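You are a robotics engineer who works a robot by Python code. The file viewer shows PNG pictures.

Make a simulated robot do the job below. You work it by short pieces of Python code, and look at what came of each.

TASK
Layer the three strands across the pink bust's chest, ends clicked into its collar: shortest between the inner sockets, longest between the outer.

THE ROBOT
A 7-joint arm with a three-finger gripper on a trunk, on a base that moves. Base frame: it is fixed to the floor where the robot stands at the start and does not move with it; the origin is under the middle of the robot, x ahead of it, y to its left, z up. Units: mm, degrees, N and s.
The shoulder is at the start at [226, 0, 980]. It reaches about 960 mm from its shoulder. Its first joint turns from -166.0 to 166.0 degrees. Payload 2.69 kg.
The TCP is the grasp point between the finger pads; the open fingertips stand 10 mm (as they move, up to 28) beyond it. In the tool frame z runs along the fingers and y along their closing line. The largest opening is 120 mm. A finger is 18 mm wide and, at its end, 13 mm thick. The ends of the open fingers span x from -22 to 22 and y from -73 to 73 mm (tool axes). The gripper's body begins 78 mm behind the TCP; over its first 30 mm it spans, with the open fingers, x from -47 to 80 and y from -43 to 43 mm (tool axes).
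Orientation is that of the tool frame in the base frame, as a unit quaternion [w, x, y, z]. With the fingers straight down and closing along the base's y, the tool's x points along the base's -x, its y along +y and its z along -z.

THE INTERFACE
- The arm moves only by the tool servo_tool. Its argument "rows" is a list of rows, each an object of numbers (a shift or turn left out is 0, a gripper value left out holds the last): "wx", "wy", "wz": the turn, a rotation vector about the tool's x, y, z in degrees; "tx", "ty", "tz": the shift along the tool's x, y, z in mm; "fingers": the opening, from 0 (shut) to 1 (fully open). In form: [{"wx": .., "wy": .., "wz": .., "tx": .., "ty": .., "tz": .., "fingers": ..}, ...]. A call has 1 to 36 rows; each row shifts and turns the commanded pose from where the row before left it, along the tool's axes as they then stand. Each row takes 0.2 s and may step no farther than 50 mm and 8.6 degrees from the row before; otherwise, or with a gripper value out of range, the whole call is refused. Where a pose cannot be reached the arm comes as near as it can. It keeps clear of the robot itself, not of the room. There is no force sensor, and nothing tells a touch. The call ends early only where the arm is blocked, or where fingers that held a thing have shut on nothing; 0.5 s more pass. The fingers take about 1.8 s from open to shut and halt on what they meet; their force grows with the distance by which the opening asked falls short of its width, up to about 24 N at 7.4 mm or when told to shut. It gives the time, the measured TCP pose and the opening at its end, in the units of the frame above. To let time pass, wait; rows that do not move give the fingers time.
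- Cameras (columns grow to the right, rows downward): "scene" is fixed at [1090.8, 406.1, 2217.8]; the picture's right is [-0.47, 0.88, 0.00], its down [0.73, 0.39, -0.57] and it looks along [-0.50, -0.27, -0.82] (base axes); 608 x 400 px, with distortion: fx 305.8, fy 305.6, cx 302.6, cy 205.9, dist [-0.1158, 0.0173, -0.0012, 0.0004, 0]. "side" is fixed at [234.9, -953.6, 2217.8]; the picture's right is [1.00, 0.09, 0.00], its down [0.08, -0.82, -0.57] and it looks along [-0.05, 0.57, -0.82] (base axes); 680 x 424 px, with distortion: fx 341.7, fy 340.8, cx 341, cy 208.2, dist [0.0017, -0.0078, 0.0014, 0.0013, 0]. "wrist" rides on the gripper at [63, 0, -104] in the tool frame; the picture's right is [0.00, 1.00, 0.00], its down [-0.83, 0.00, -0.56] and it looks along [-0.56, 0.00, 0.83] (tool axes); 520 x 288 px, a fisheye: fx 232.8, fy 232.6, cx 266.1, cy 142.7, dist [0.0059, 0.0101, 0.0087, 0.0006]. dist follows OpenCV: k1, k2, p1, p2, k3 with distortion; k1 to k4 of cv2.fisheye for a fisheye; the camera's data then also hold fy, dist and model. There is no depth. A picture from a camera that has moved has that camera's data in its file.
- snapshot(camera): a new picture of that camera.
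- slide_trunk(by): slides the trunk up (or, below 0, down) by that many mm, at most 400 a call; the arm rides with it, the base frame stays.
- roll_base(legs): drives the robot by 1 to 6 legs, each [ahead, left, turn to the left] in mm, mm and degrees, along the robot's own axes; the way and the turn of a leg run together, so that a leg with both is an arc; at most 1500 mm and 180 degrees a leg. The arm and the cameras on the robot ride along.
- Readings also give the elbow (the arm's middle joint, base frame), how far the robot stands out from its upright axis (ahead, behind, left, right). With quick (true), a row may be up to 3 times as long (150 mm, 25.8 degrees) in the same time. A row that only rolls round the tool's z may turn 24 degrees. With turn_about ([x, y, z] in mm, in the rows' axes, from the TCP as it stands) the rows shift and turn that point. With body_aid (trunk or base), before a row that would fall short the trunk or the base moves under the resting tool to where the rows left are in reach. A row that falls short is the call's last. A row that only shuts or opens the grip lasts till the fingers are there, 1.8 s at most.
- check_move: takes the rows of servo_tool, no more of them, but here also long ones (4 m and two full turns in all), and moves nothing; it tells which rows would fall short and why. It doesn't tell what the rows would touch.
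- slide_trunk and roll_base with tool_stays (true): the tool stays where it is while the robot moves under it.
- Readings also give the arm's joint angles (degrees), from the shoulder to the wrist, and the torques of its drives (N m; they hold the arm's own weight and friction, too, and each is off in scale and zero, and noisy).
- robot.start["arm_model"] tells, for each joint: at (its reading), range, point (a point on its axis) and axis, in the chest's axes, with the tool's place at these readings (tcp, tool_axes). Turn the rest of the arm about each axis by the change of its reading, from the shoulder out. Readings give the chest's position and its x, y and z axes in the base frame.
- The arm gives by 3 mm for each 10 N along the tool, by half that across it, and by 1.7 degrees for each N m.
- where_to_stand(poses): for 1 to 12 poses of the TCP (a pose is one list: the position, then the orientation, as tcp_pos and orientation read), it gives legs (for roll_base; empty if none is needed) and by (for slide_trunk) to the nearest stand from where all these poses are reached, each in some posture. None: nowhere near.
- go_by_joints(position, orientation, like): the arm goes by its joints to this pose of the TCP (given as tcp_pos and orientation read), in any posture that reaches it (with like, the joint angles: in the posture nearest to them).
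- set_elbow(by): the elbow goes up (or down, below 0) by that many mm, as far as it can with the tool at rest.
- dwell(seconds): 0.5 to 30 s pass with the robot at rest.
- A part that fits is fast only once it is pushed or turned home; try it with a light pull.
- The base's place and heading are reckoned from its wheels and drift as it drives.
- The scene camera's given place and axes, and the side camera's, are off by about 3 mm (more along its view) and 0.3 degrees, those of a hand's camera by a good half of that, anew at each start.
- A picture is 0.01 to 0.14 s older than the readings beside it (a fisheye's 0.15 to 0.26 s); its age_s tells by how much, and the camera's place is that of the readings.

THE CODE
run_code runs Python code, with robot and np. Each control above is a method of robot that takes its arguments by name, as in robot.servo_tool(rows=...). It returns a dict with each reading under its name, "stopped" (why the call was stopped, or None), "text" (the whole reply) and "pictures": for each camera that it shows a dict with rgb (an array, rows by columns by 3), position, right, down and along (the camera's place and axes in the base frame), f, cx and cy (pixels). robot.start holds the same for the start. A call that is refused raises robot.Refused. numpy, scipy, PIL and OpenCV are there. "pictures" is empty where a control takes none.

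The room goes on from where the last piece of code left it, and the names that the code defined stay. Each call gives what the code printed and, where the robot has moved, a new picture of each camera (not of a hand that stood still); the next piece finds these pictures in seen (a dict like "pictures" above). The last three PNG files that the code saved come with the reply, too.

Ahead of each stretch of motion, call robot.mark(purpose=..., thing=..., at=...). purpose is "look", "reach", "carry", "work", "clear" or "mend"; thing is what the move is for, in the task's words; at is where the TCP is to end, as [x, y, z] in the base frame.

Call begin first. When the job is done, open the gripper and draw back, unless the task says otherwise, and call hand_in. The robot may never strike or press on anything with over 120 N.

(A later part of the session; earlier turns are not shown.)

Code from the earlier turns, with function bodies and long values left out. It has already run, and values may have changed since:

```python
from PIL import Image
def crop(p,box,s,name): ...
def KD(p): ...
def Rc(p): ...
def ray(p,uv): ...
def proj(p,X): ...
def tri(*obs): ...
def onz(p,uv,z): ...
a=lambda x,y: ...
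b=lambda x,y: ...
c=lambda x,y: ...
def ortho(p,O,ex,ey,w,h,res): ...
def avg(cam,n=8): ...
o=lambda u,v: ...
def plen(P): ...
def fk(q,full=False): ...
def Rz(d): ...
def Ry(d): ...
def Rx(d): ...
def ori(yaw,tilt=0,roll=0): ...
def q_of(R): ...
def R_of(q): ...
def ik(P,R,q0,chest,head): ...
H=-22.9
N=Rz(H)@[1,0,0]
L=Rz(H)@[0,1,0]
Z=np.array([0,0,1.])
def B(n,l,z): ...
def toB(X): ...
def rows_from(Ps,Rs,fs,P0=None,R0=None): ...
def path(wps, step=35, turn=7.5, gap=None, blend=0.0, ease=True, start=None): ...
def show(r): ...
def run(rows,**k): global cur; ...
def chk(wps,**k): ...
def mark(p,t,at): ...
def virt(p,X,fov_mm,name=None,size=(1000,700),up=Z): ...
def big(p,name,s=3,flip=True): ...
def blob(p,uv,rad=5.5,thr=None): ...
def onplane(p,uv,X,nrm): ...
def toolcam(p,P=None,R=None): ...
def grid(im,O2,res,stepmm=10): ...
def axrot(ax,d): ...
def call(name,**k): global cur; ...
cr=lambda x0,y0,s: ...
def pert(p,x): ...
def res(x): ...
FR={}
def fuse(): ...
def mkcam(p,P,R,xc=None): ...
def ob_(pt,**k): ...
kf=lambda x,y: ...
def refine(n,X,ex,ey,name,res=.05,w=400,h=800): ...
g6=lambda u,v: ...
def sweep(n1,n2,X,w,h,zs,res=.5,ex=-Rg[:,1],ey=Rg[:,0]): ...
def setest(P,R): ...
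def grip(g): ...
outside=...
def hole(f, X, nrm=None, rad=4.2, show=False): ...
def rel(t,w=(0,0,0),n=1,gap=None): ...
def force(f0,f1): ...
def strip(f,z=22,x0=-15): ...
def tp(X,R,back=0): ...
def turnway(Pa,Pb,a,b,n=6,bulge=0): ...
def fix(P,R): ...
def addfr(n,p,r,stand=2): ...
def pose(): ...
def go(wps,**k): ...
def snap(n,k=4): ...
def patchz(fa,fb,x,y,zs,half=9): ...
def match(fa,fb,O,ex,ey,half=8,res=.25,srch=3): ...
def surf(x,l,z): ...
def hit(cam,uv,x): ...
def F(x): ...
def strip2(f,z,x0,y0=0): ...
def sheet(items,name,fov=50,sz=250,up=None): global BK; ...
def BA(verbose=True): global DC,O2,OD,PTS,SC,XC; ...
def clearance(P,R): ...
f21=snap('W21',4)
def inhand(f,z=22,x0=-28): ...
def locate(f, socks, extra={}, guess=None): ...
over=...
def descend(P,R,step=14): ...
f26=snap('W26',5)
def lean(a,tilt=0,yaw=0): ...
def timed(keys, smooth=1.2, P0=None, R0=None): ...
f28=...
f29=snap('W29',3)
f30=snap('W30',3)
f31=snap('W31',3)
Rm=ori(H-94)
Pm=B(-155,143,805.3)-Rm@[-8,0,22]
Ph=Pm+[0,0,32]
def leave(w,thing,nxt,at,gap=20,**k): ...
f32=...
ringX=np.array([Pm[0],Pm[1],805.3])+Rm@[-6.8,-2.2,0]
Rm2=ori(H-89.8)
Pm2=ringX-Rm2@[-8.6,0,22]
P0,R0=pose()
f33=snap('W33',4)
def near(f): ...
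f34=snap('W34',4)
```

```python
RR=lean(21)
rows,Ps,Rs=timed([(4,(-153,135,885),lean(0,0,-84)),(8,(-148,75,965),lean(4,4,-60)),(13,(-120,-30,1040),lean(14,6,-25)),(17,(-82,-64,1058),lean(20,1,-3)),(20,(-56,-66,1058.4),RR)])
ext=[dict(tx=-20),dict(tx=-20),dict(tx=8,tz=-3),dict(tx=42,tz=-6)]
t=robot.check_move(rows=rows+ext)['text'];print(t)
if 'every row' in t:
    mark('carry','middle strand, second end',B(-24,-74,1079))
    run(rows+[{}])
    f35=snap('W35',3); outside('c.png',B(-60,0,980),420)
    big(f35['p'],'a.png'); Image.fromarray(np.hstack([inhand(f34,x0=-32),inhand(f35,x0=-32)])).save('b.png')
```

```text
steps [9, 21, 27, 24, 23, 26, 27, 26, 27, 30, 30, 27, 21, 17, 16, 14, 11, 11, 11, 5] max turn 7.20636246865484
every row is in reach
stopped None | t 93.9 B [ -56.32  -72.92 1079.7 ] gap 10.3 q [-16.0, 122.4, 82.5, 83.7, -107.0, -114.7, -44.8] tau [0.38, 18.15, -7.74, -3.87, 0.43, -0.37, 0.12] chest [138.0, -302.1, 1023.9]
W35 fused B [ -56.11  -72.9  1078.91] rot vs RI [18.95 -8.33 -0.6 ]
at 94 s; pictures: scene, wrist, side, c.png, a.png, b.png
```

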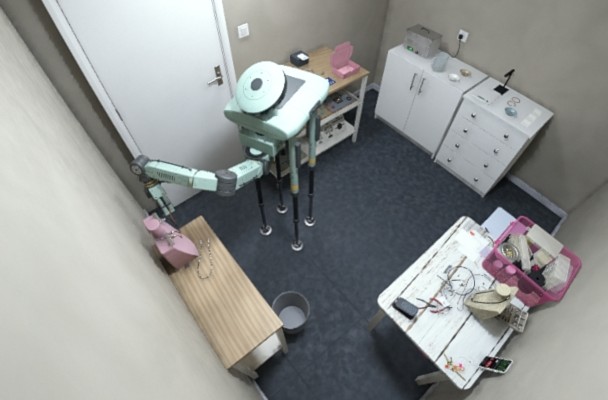

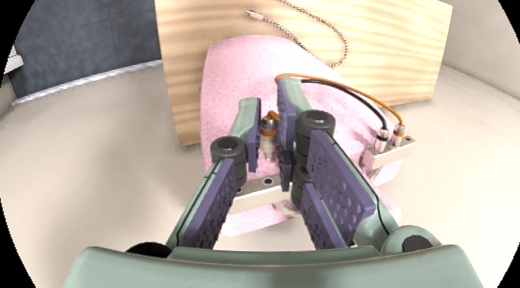

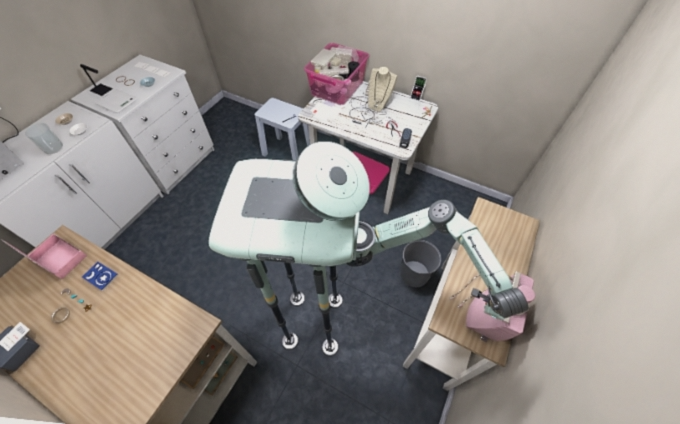

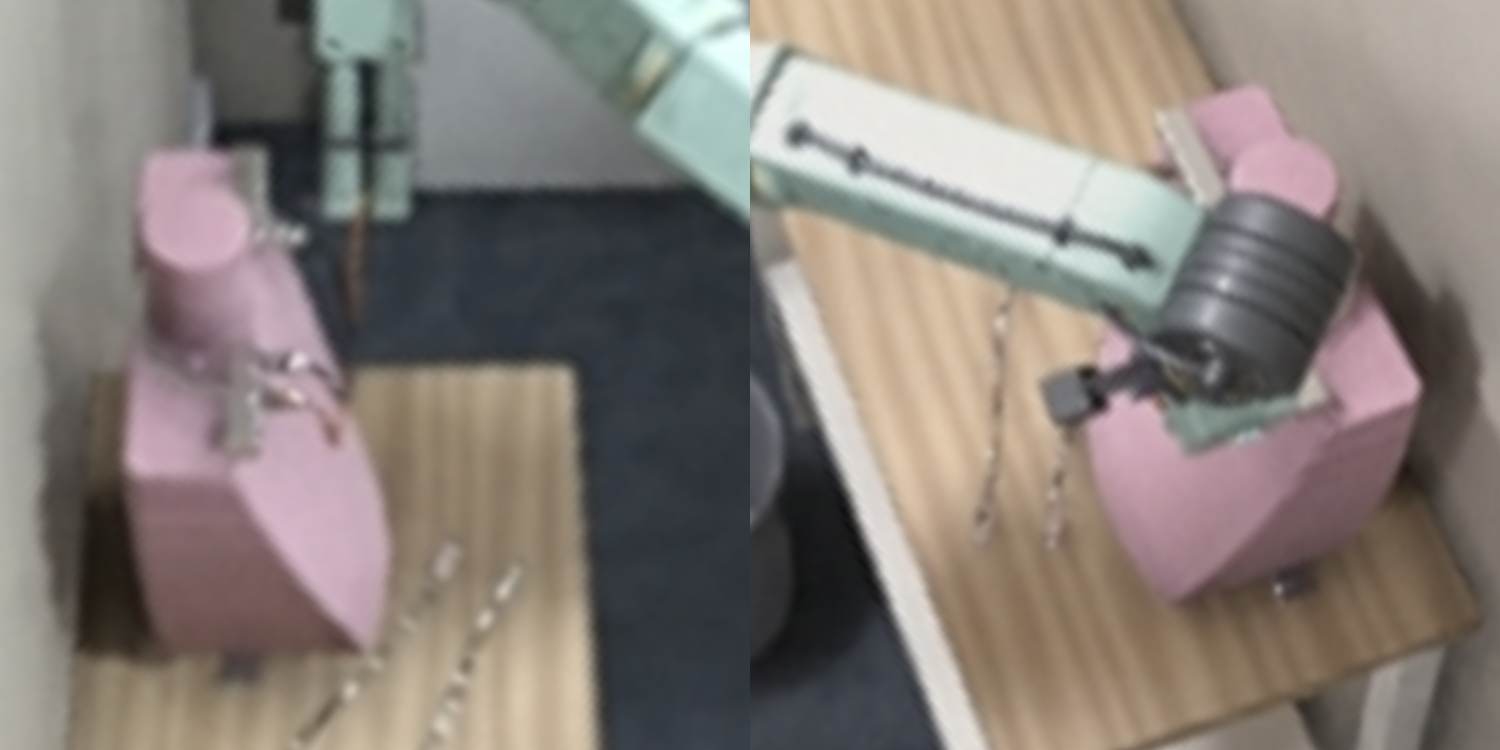

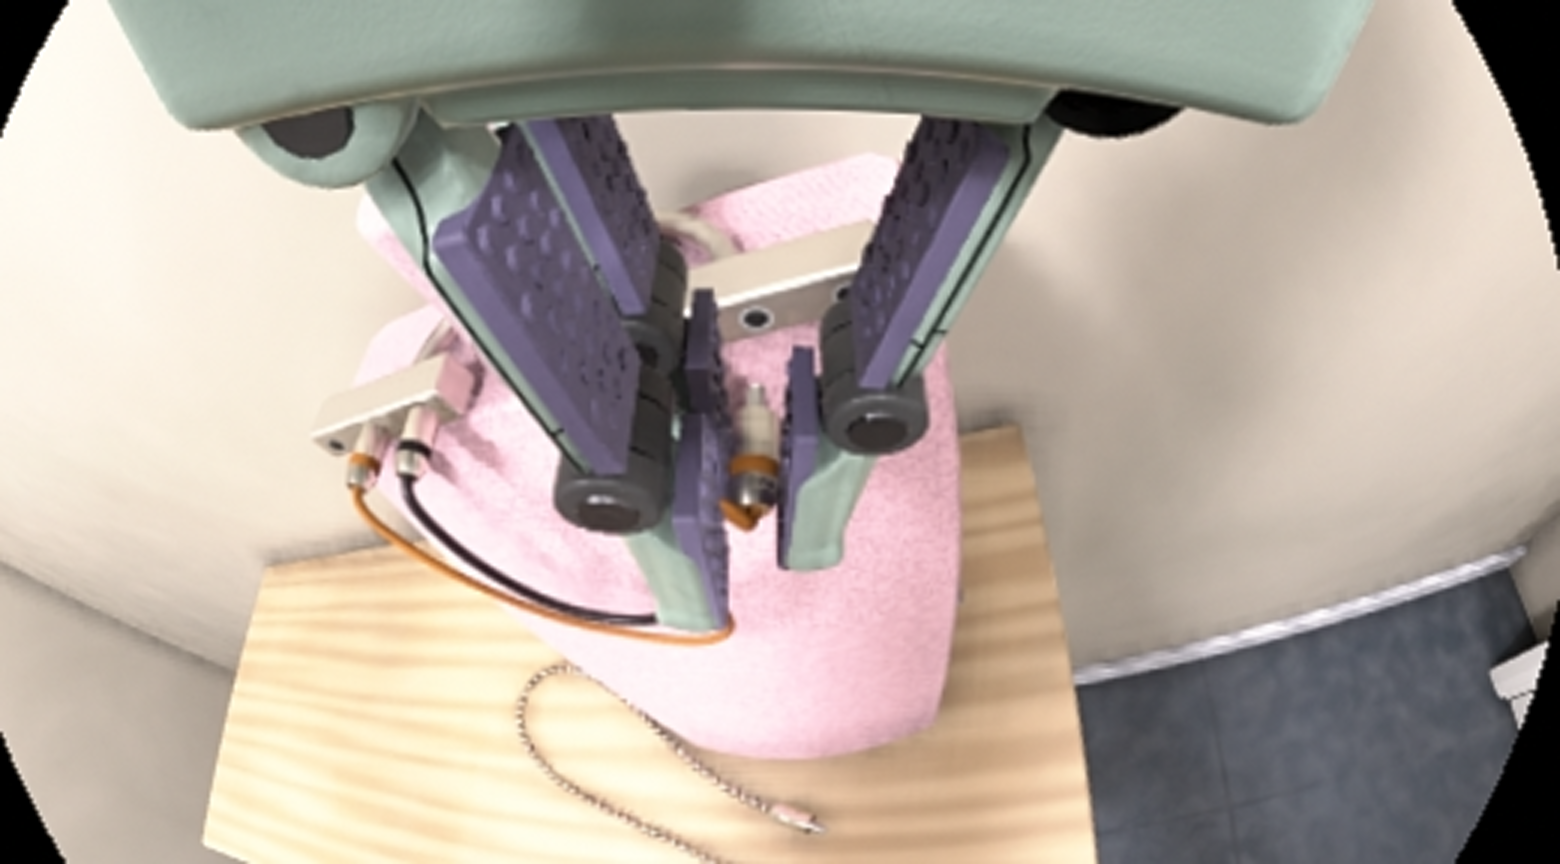

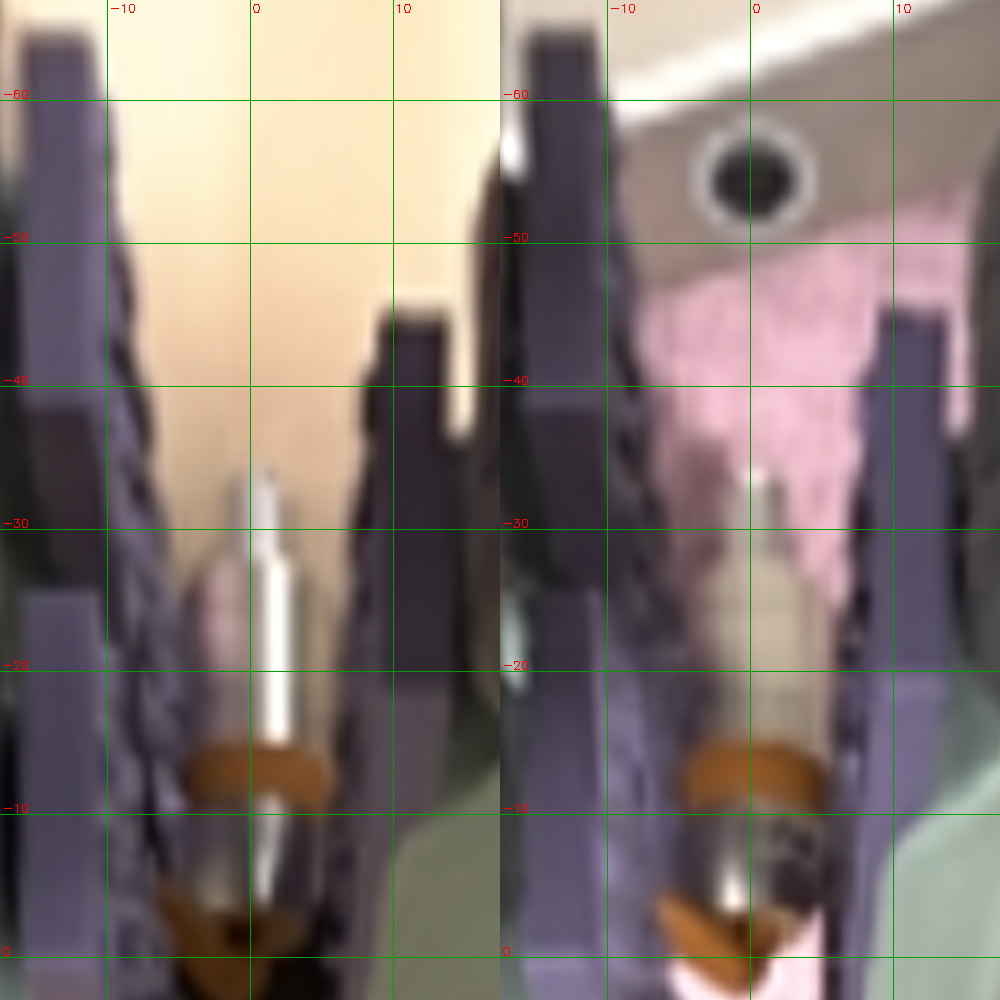

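```python
P,R=locate(f35,dict(R2=kf(756,318),L3=kf(335,444))); print('R2 in tool',R.T@(PTS['R2']-P), 'by reading',f35['Rf'].T@(PTS['R2']-f35['Pf']))
print('R1 in tool',R.T@(PTS['R1']-P))
P,R=locate(f31,dict(R2=None,R3=None)); print('seated L2 in tool',R.T@(PTS['L2']-P), 'by reading',f31['Rf'].T@(PTS['L2']-f31['Pf']))
Image.fromarray(np.hstack([strip(f,x0=-17) for f in(f21,f28,f34,f35)])).save('a.png')
print(robot.check_move(rows=[dict(tx=-20),dict(tx=-18),dict(tx=7),dict(tz=-12),dict(tz=-12,wx=-3,tx=3)])['text'])
```

```text
hole dia 5.47 [   0.56  -65.08 1056.19]
hole dia 5.25 [   0.37   95.58 1056.12]
shift [-0.72 -1.2   1.08] [ 0.03 -0.02 -0.02] sd [0.54 0.24 0.54] res [-0.  -0.   0.1  0. ] 
 pose [ -56.83  -74.09 1079.99]
R2 in tool [-57.21  -0.18  25.15] by reading [-56.52  -0.93  23.7 ]
R1 in tool [-56.9   22.69  33.8 ]
hole dia 5.1 [   0.56  -66.13 1056.48]
hole dia 5.35 [   0.58  -89.97 1056.97]
shift [ 0.9  -1.28 -0.79] [ 0.06 -0.02 -0.11] sd [0.72 2.06 1.21] res [-0.6  0.7  0.7 -0.8] 
 pose [ -23.47   78.48 1078.16]
seated L2 in tool [-23.7    1.01  22.81] by reading [-24.57   0.07  24.03]
would fall short: row 5 (row 5: joint 2, 6 at its end (1 is at the shoulder); short by 10.0 mm and 2.0 degrees; another posture of the arm reaches the last pose; with body_aid the robot looks for a place from which the rows are in reach)
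at 94 s; pictures: scene, wrist, side, a.png
```

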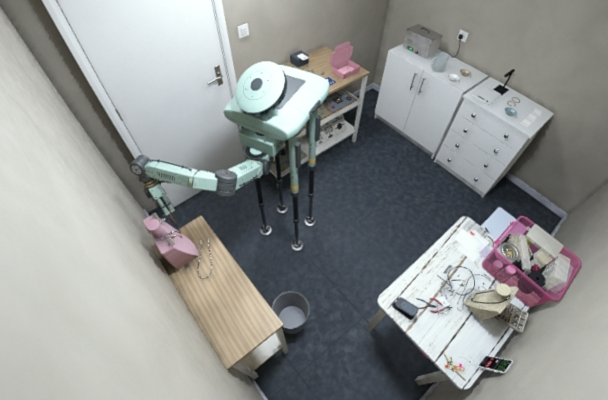

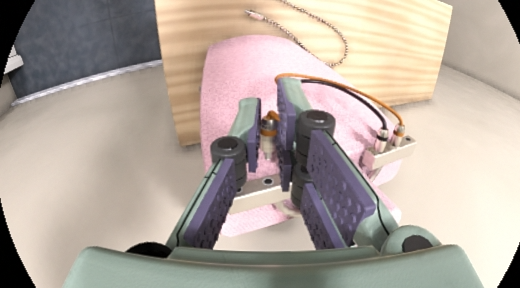

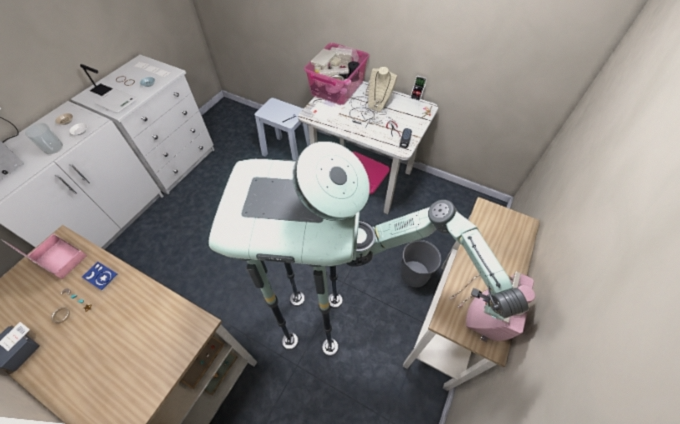

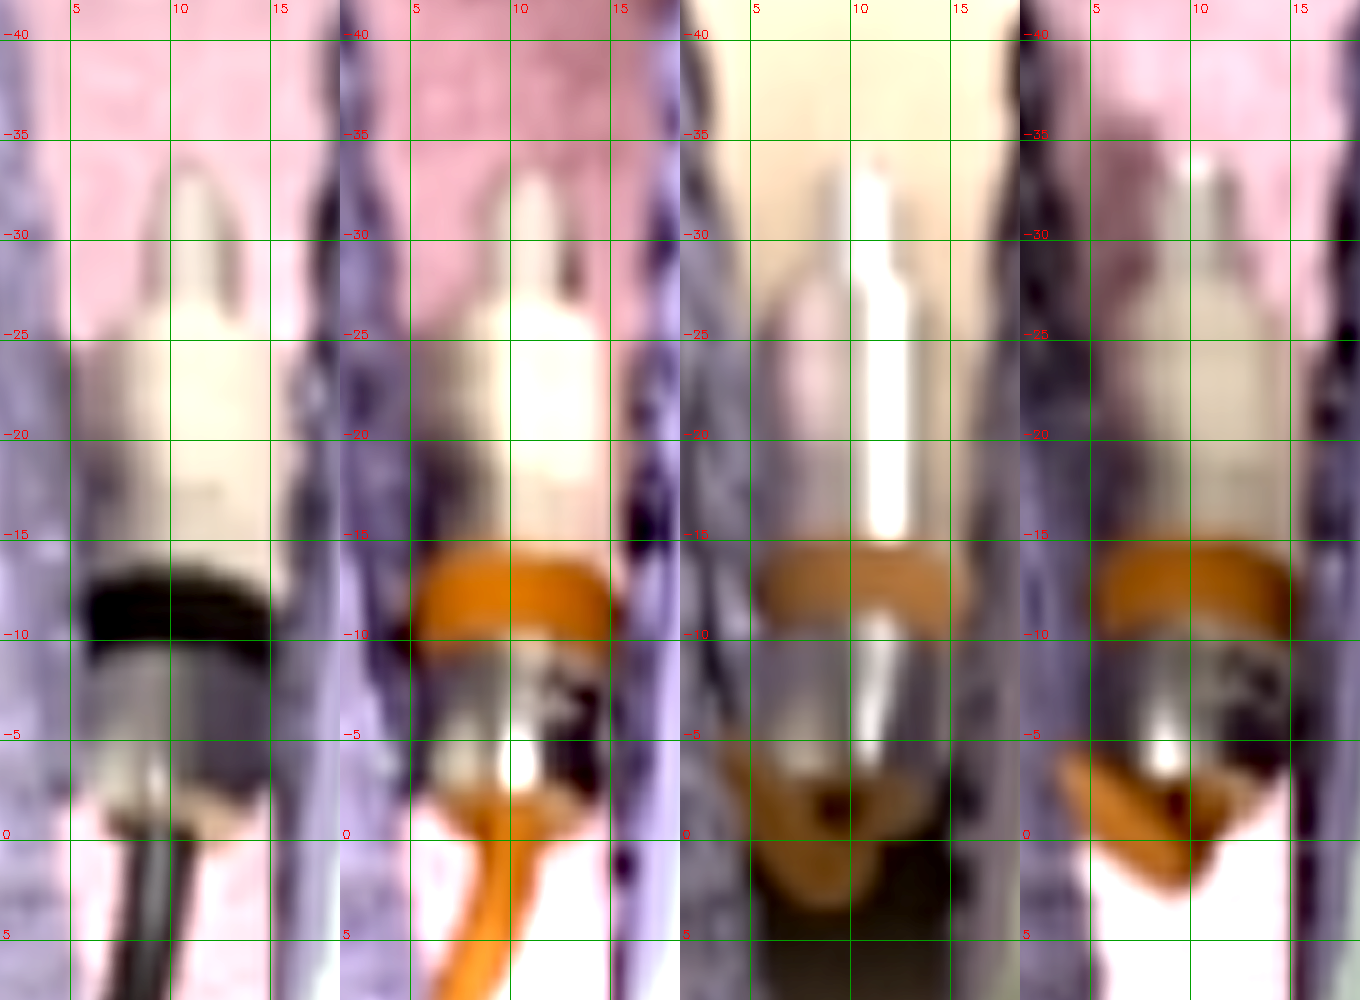

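```python
mark('work','middle strand, second end into right middle socket',B(-24,-74,1079))
run([dict(tx=-8,tz=.2),dict(tx=-8,tz=.1),dict(tx=-3.5),dict(tx=-2.5),dict(tx=-2.5),{}])
f36=snap('W36',3); print('force',force(f35,f36))
Image.fromarray(np.hstack([strip(f,x0=-17) for f in(f29,f35,f36)])).save('a.png'); outside('c.png',B(-30,-20,1030),240)
```

```text
stopped None | t 95.5 B [ -31.3   -72.68 1078.7 ] gap 10.3 q [-12.4, 122.2, 85.8, 77.6, -105.4, -114.5, -41.6] tau [0.14, 19.39, -8.05, -3.82, 0.59, 0.01, 0.08] chest [138.0, -302.1, 1023.5]
W36 fused B [ -31.87  -72.33 1078.54] rot vs RI [19.05 -8.12 -0.05]
force [-1.36  0.61 -1.15]
at 96 s; pictures: scene, wrist, side, a.png, c.png
```

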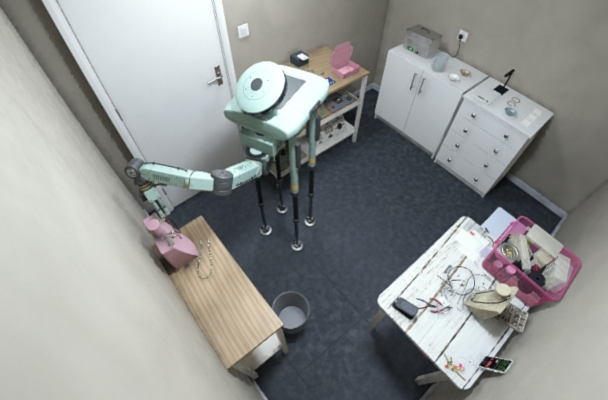

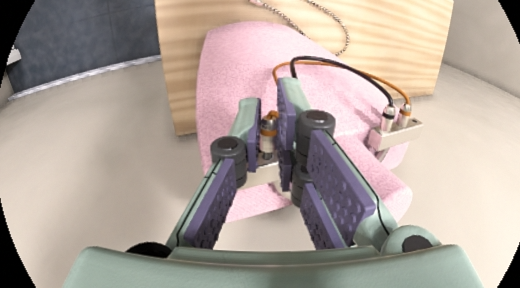

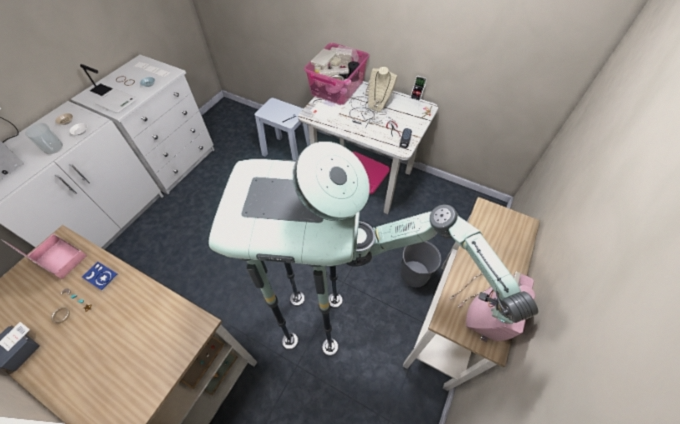

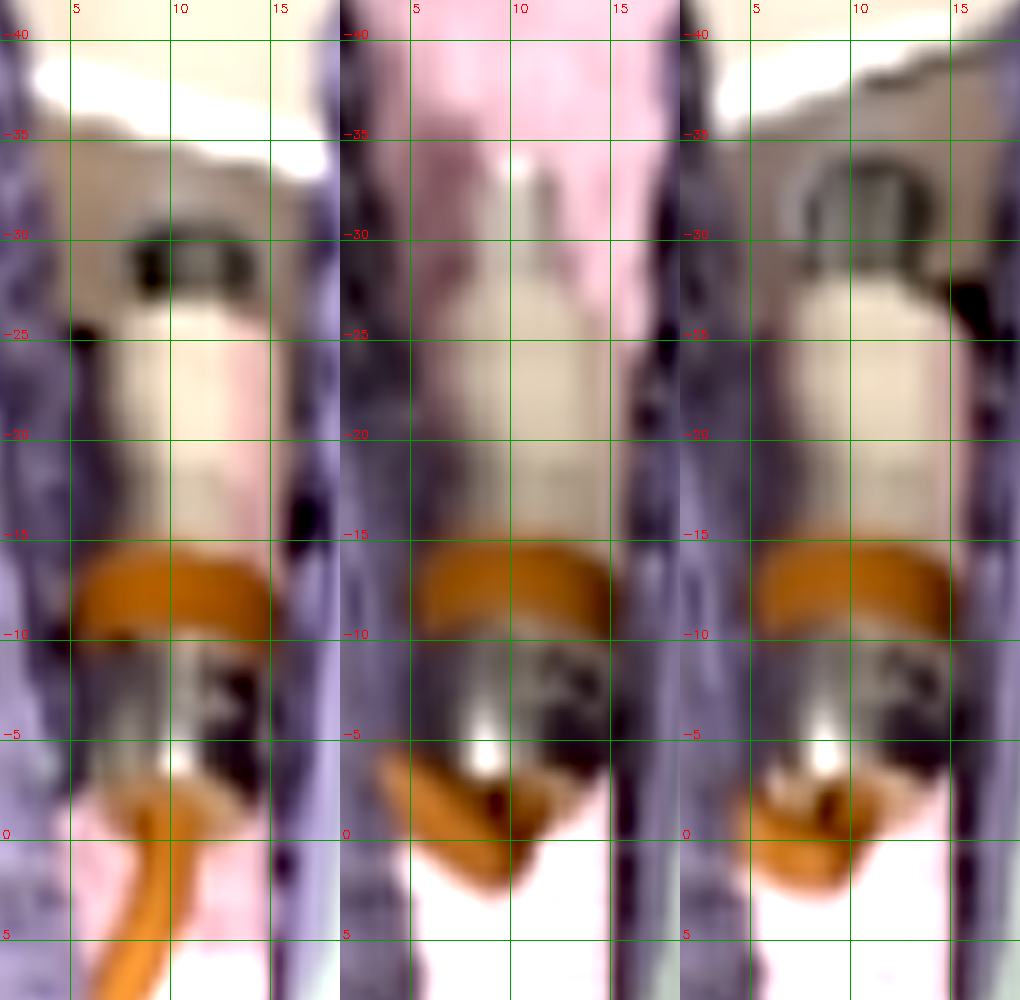

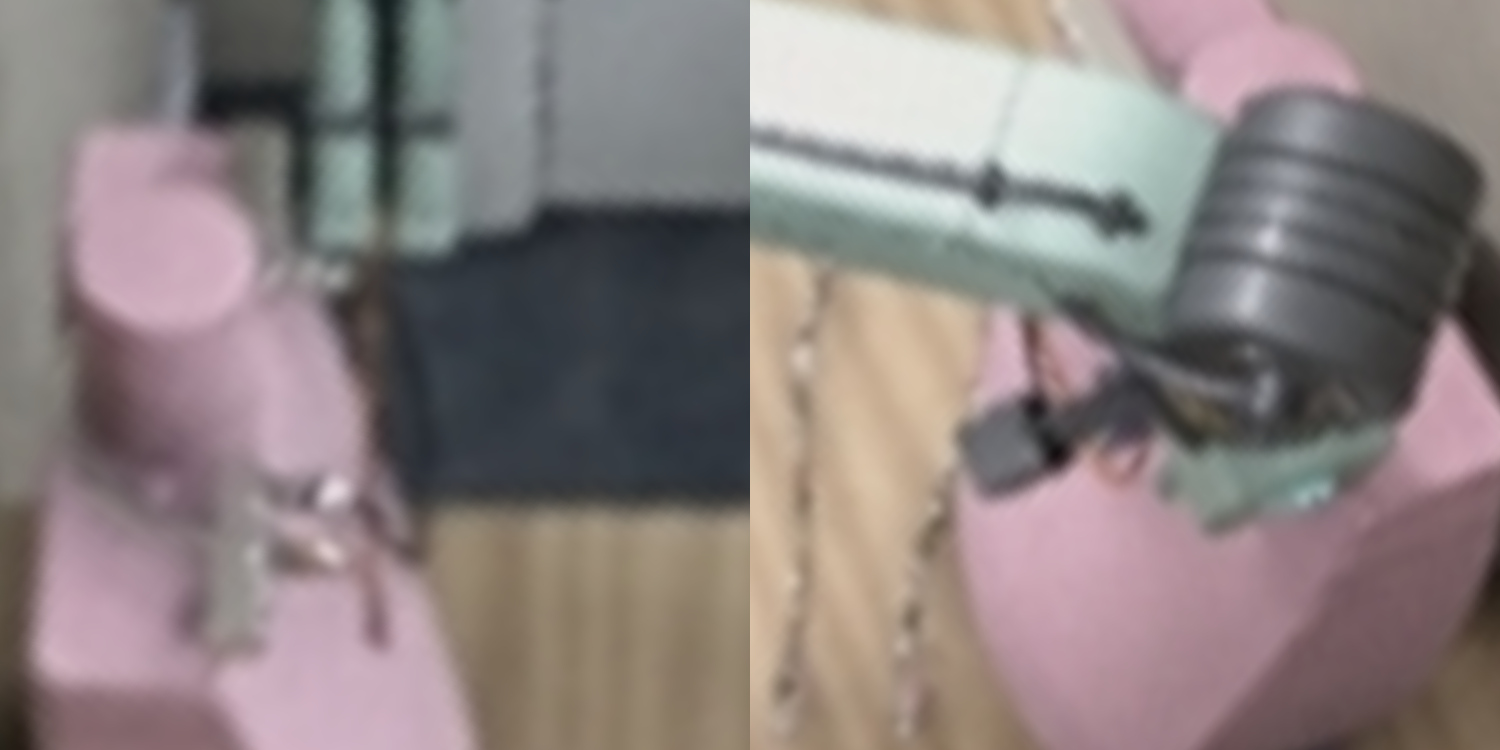

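```python
run([dict(tx=-4,ty=-.4),dict(tx=-4.3),dict(tx=-4.2),{}])
f37=snap('W37',3); print('force',force(f35,f37))
Image.fromarray(np.hstack([strip(f,x0=-17) for f in(f30,f36,f37)])).save('a.png')
```

```text
stopped None | t 96.7 B [ -23.12  -72.23 1079.1 ] gap 10.3 q [-10.3, 121.6, 86.9, 74.3, -104.5, -115.5, -39.9] tau [0.99, 20.79, -7.89, -5.5, 2.79, 2.57, 0.18] chest [139.0, -302.0, 1023.5]
W37 fused B [ -23.54  -71.96 1079.21] rot vs RI [19.47 -7.35  0.  ]
force [-14.76   0.84  -2.88]
at 97 s; pictures: scene, wrist, side, a.png
```

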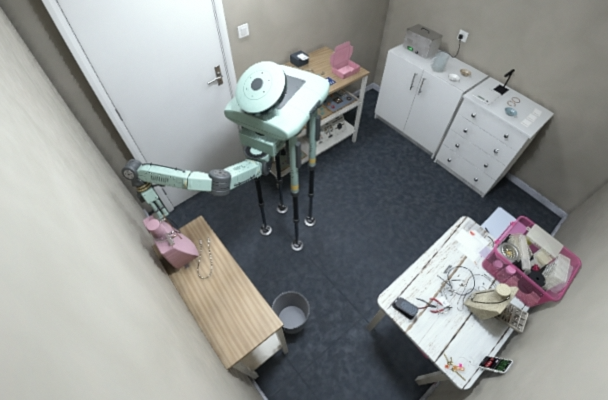

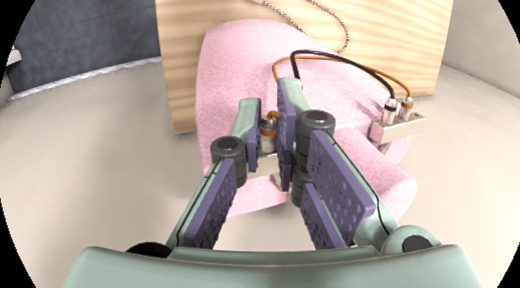

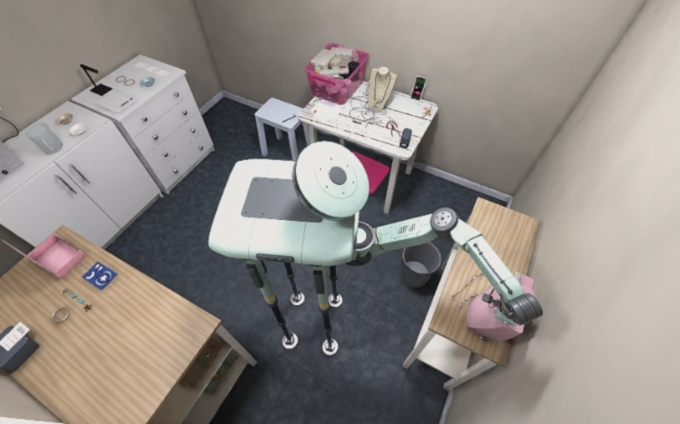

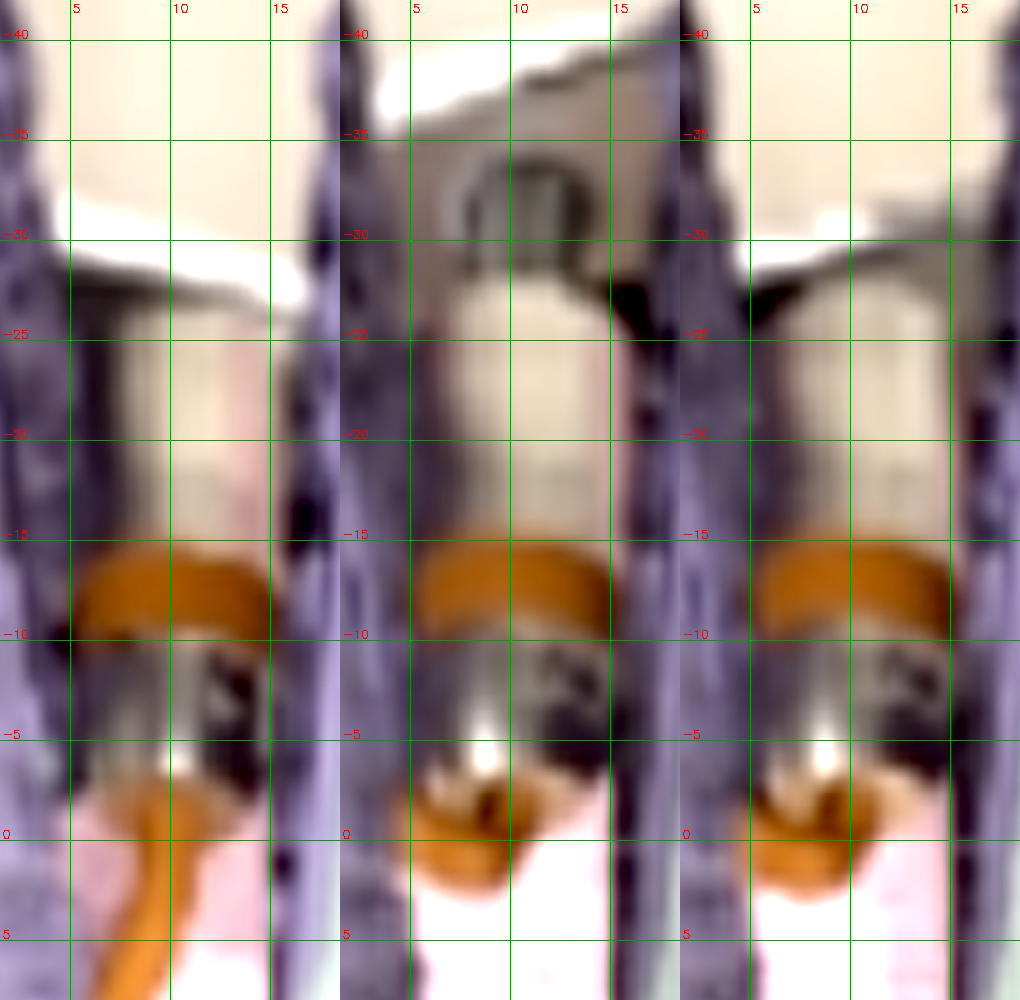

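```python
run([dict(tx=3.5),dict(tx=2.2),dict(tx=1.4),{}])
f38=snap('W38',3); print('force',force(f35,f38))
Image.fromarray(np.hstack([strip(f,x0=-17) for f in(f36,f37,f38)])).save('a.png')
Image.fromarray(np.vstack([np.hstack([grid(ortho(FR[n_]['cam'],B(-105,35,803),-L,-N,700,550,.2),(-35,105),.2,10) for n_ in r_]) for r_ in(('W35','W15'),('W19','W33'))])).save('b.png')
```

```text
stopped None | t 97.6 B [ -23.69  -72.69 1078.6 ] gap 10.3 q [-11.5, 121.8, 86.0, 76.3, -104.2, -114.6, -40.8] tau [1.17, 19.95, -8.15, -2.48, -0.86, -1.0, 0.16] chest [139.7, -301.8, 1023.1]
W38 fused B [ -23.5   -72.75 1078.33] rot vs RI [19.09 -8.58 -0.14]
force [ 5.57  2.4  -0.49]
at 98 s; pictures: scene, wrist, side, a.png, b.png
```

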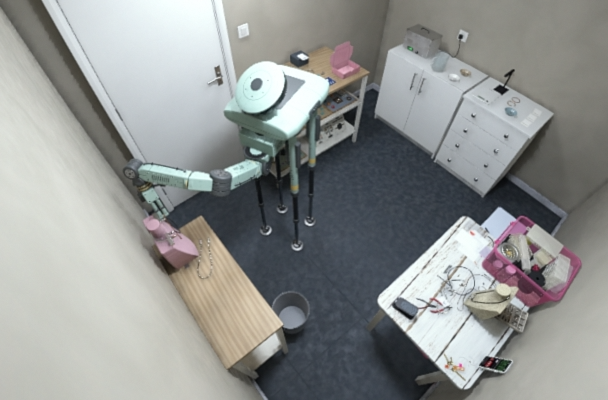

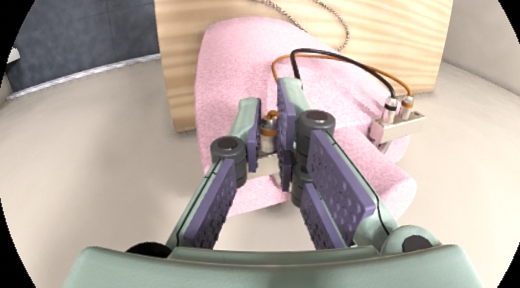

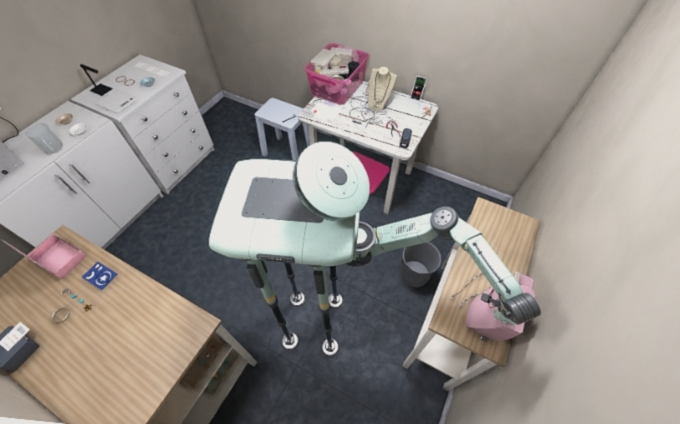

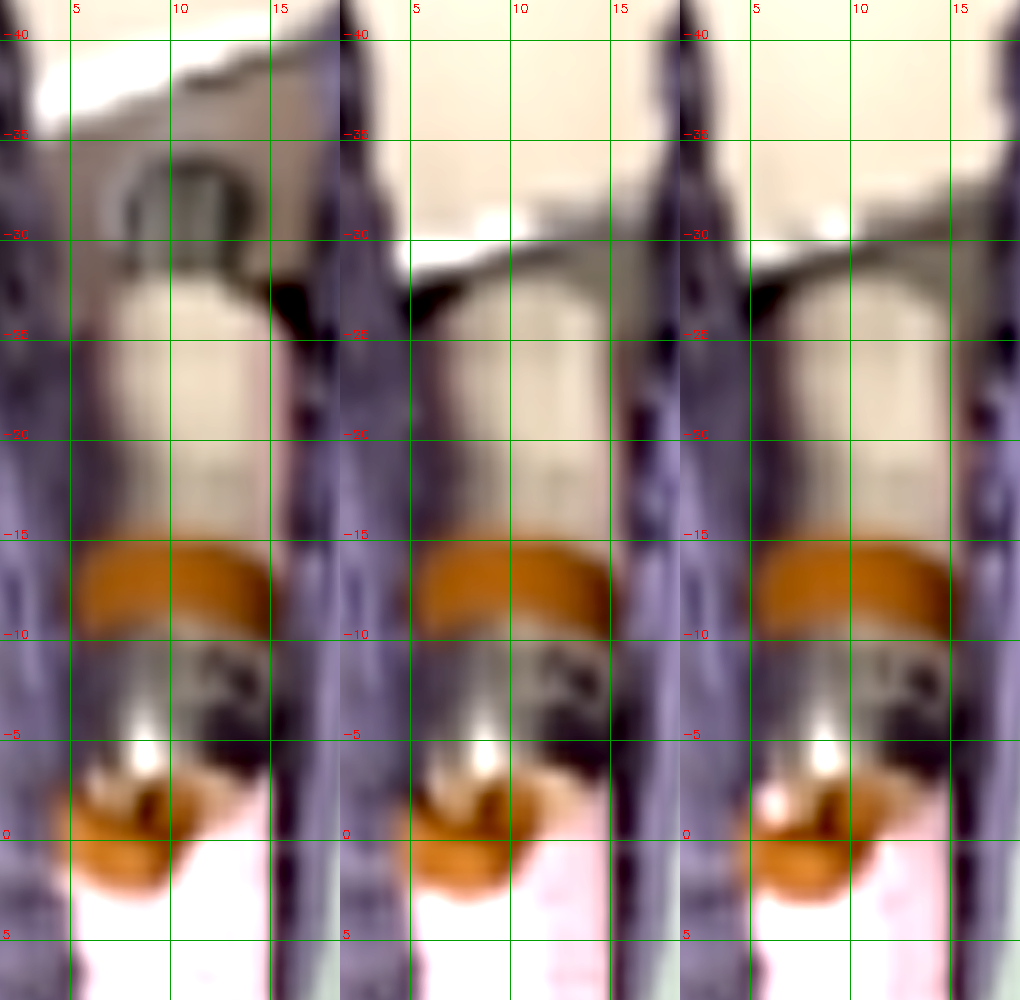

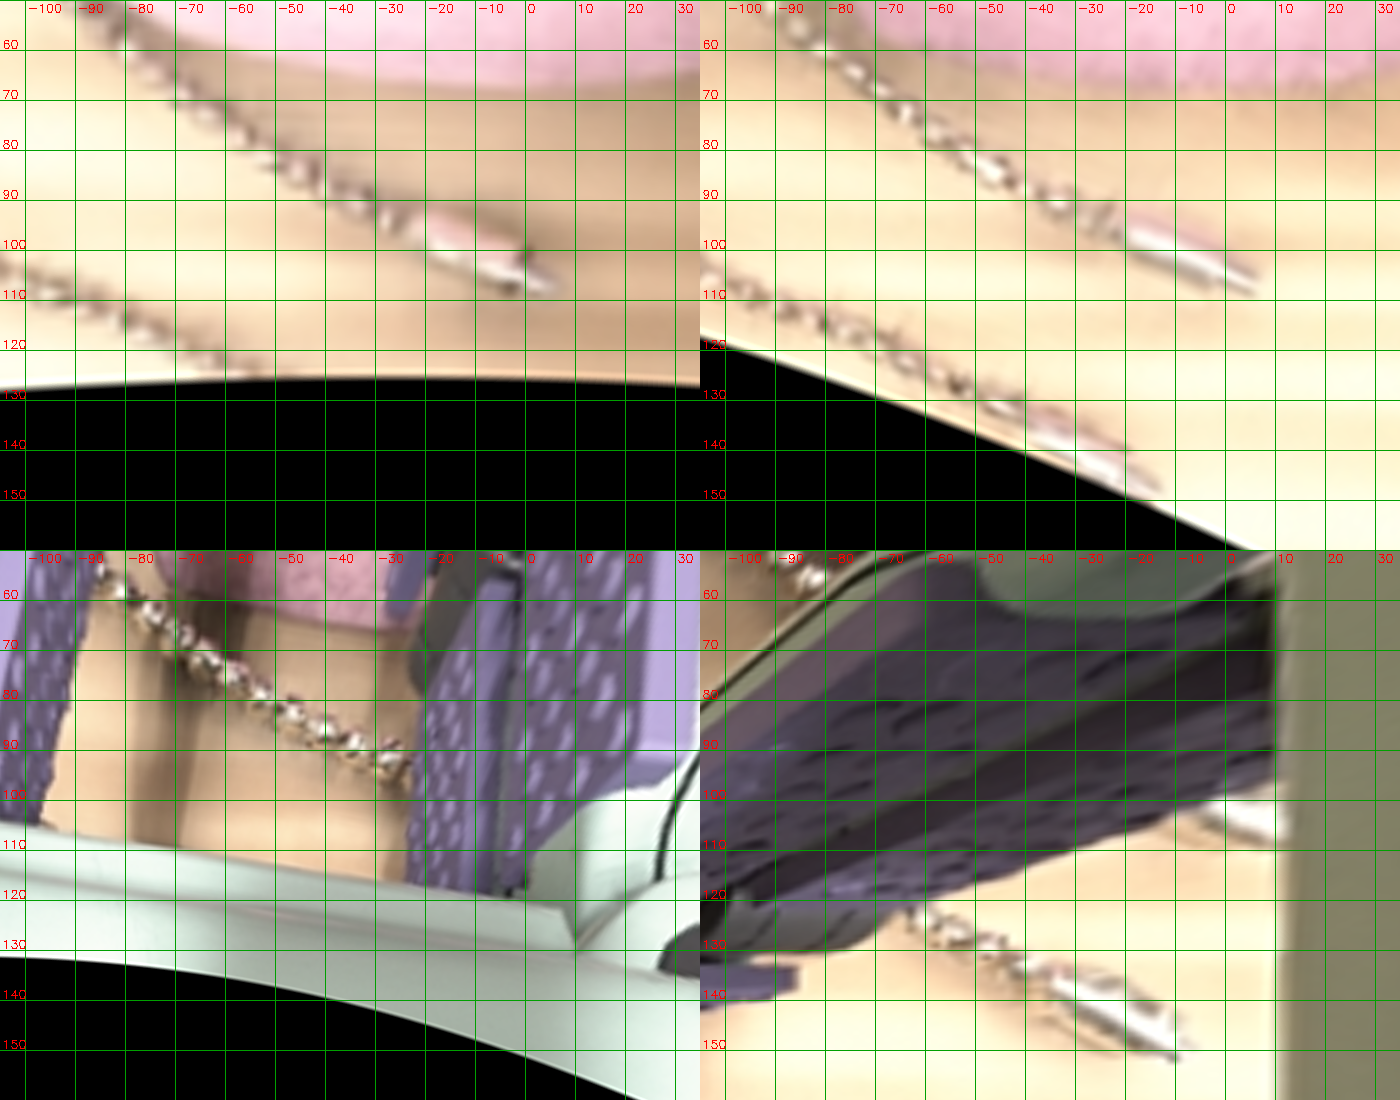

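```python
Rm=ori(H-109.5); Pm=B(-104,1.5,805.3)-Rm@[-23,0,22]; Ph=Pm+[0,0,30]-3*N
P0,R0=pose(); Pa=P0-R0[:,2]*11
w=[(Pa-45*N+4*L,lean(14,5),20),(B(-130,-30,1020),lean(4,3,-45)),(Ph+[0,0,50]-18*N,ori(H-102)),(Ph,Rm,22)]
Ps,Rs,fs=path(w,gap=17,step=40,blend=1.2,turn=8.3,start=(Pa,R0))
rows=[dict(tx=-1.5,fingers=17/120),dict(tx=.3,tz=-3),dict(tz=-8)]+rows_from(Ps,Rs,fs,Pa,R0)+[{}]
t=robot.check_move(rows=rows)['text'];print(len(rows),t)
if 'every row' in t:
    mark('clear','middle strand, second end',Pa); run(rows[:3])
    f39=snap('W39',2); big(f39['p'],'a.png'); pend=rows[3:]
```

```text
23 every row is in reach
stopped None | t 98.7 B [ -24.09  -77.86 1090.2 ] gap 17.3 q [-10.1, 123.1, 87.0, 74.0, -105.4, -115.3, -39.7] tau [-0.3, 19.53, -7.56, -3.77, 0.34, -0.4, 0.05] chest [139.4, -302.3, 1025.2]
W39 fused B [ -24.41  -77.24 1089.57] rot vs RI [19.2  -7.98 -0.26]
at 99 s; pictures: scene, wrist, side, a.png
```

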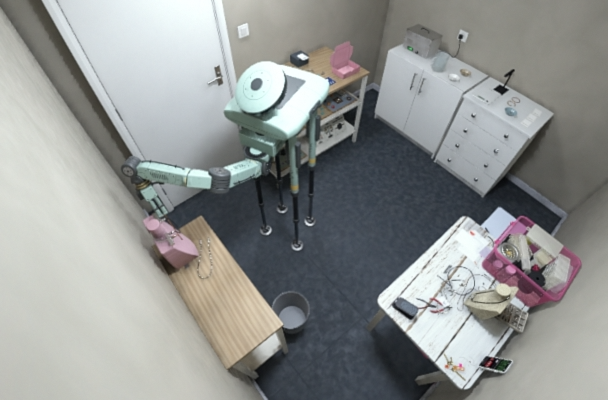

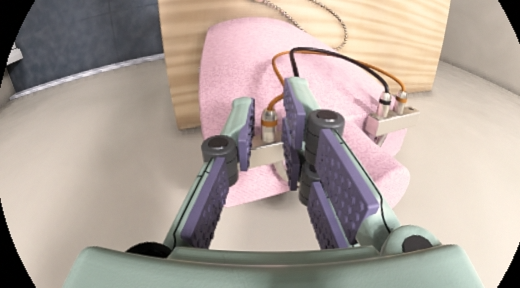

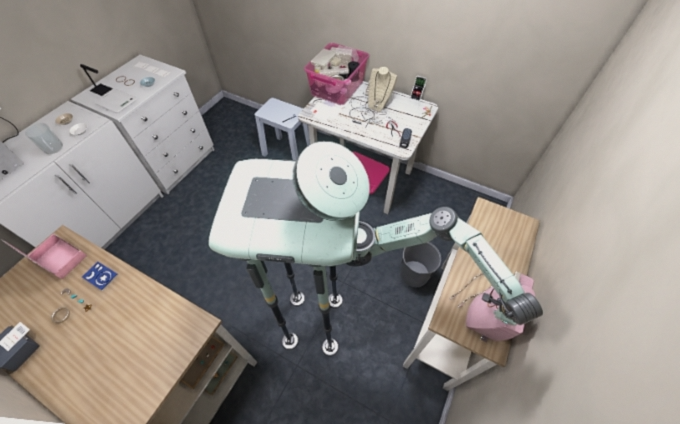

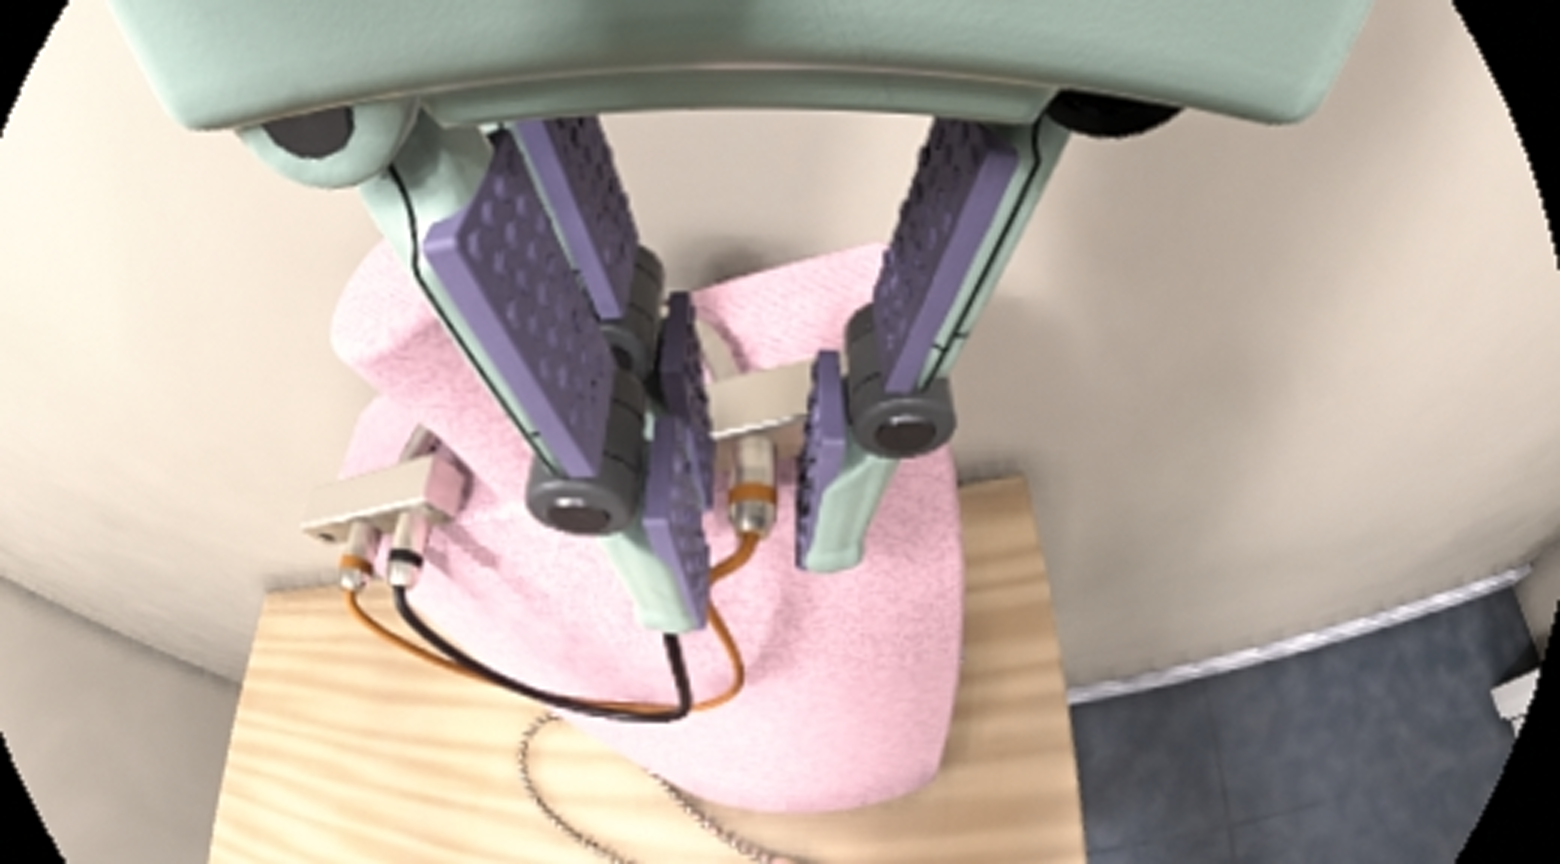

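```python
mark('reach','longest strand, first end',Pm); run(pend)
f40=snap('W40',6); print('cmd',toB(Ph)); over(f40,Pm,Rm); big(f40['p'],'a.png'); outside('c.png',B(-60,0,960),420)
```

```text
stopped None | t 103.0 B [-101.94   21.78  857.4 ] gap 17.3 q [-42.5, 93.1, 81.9, 108.6, -95.8, -97.1, 65.7] tau [-0.17, 17.71, -9.71, -1.07, 0.02, 0.1, 0.12] chest [139.3, -302.3, 1024.9]
W40 fused B [-103.11   21.28  856.51] rot vs RI [  -0.19    0.6  -109.46]
cmd [-99.32  23.18 857.3 ]
at 103 s; pictures: scene, wrist, side, b.png, a.png, c.png
```

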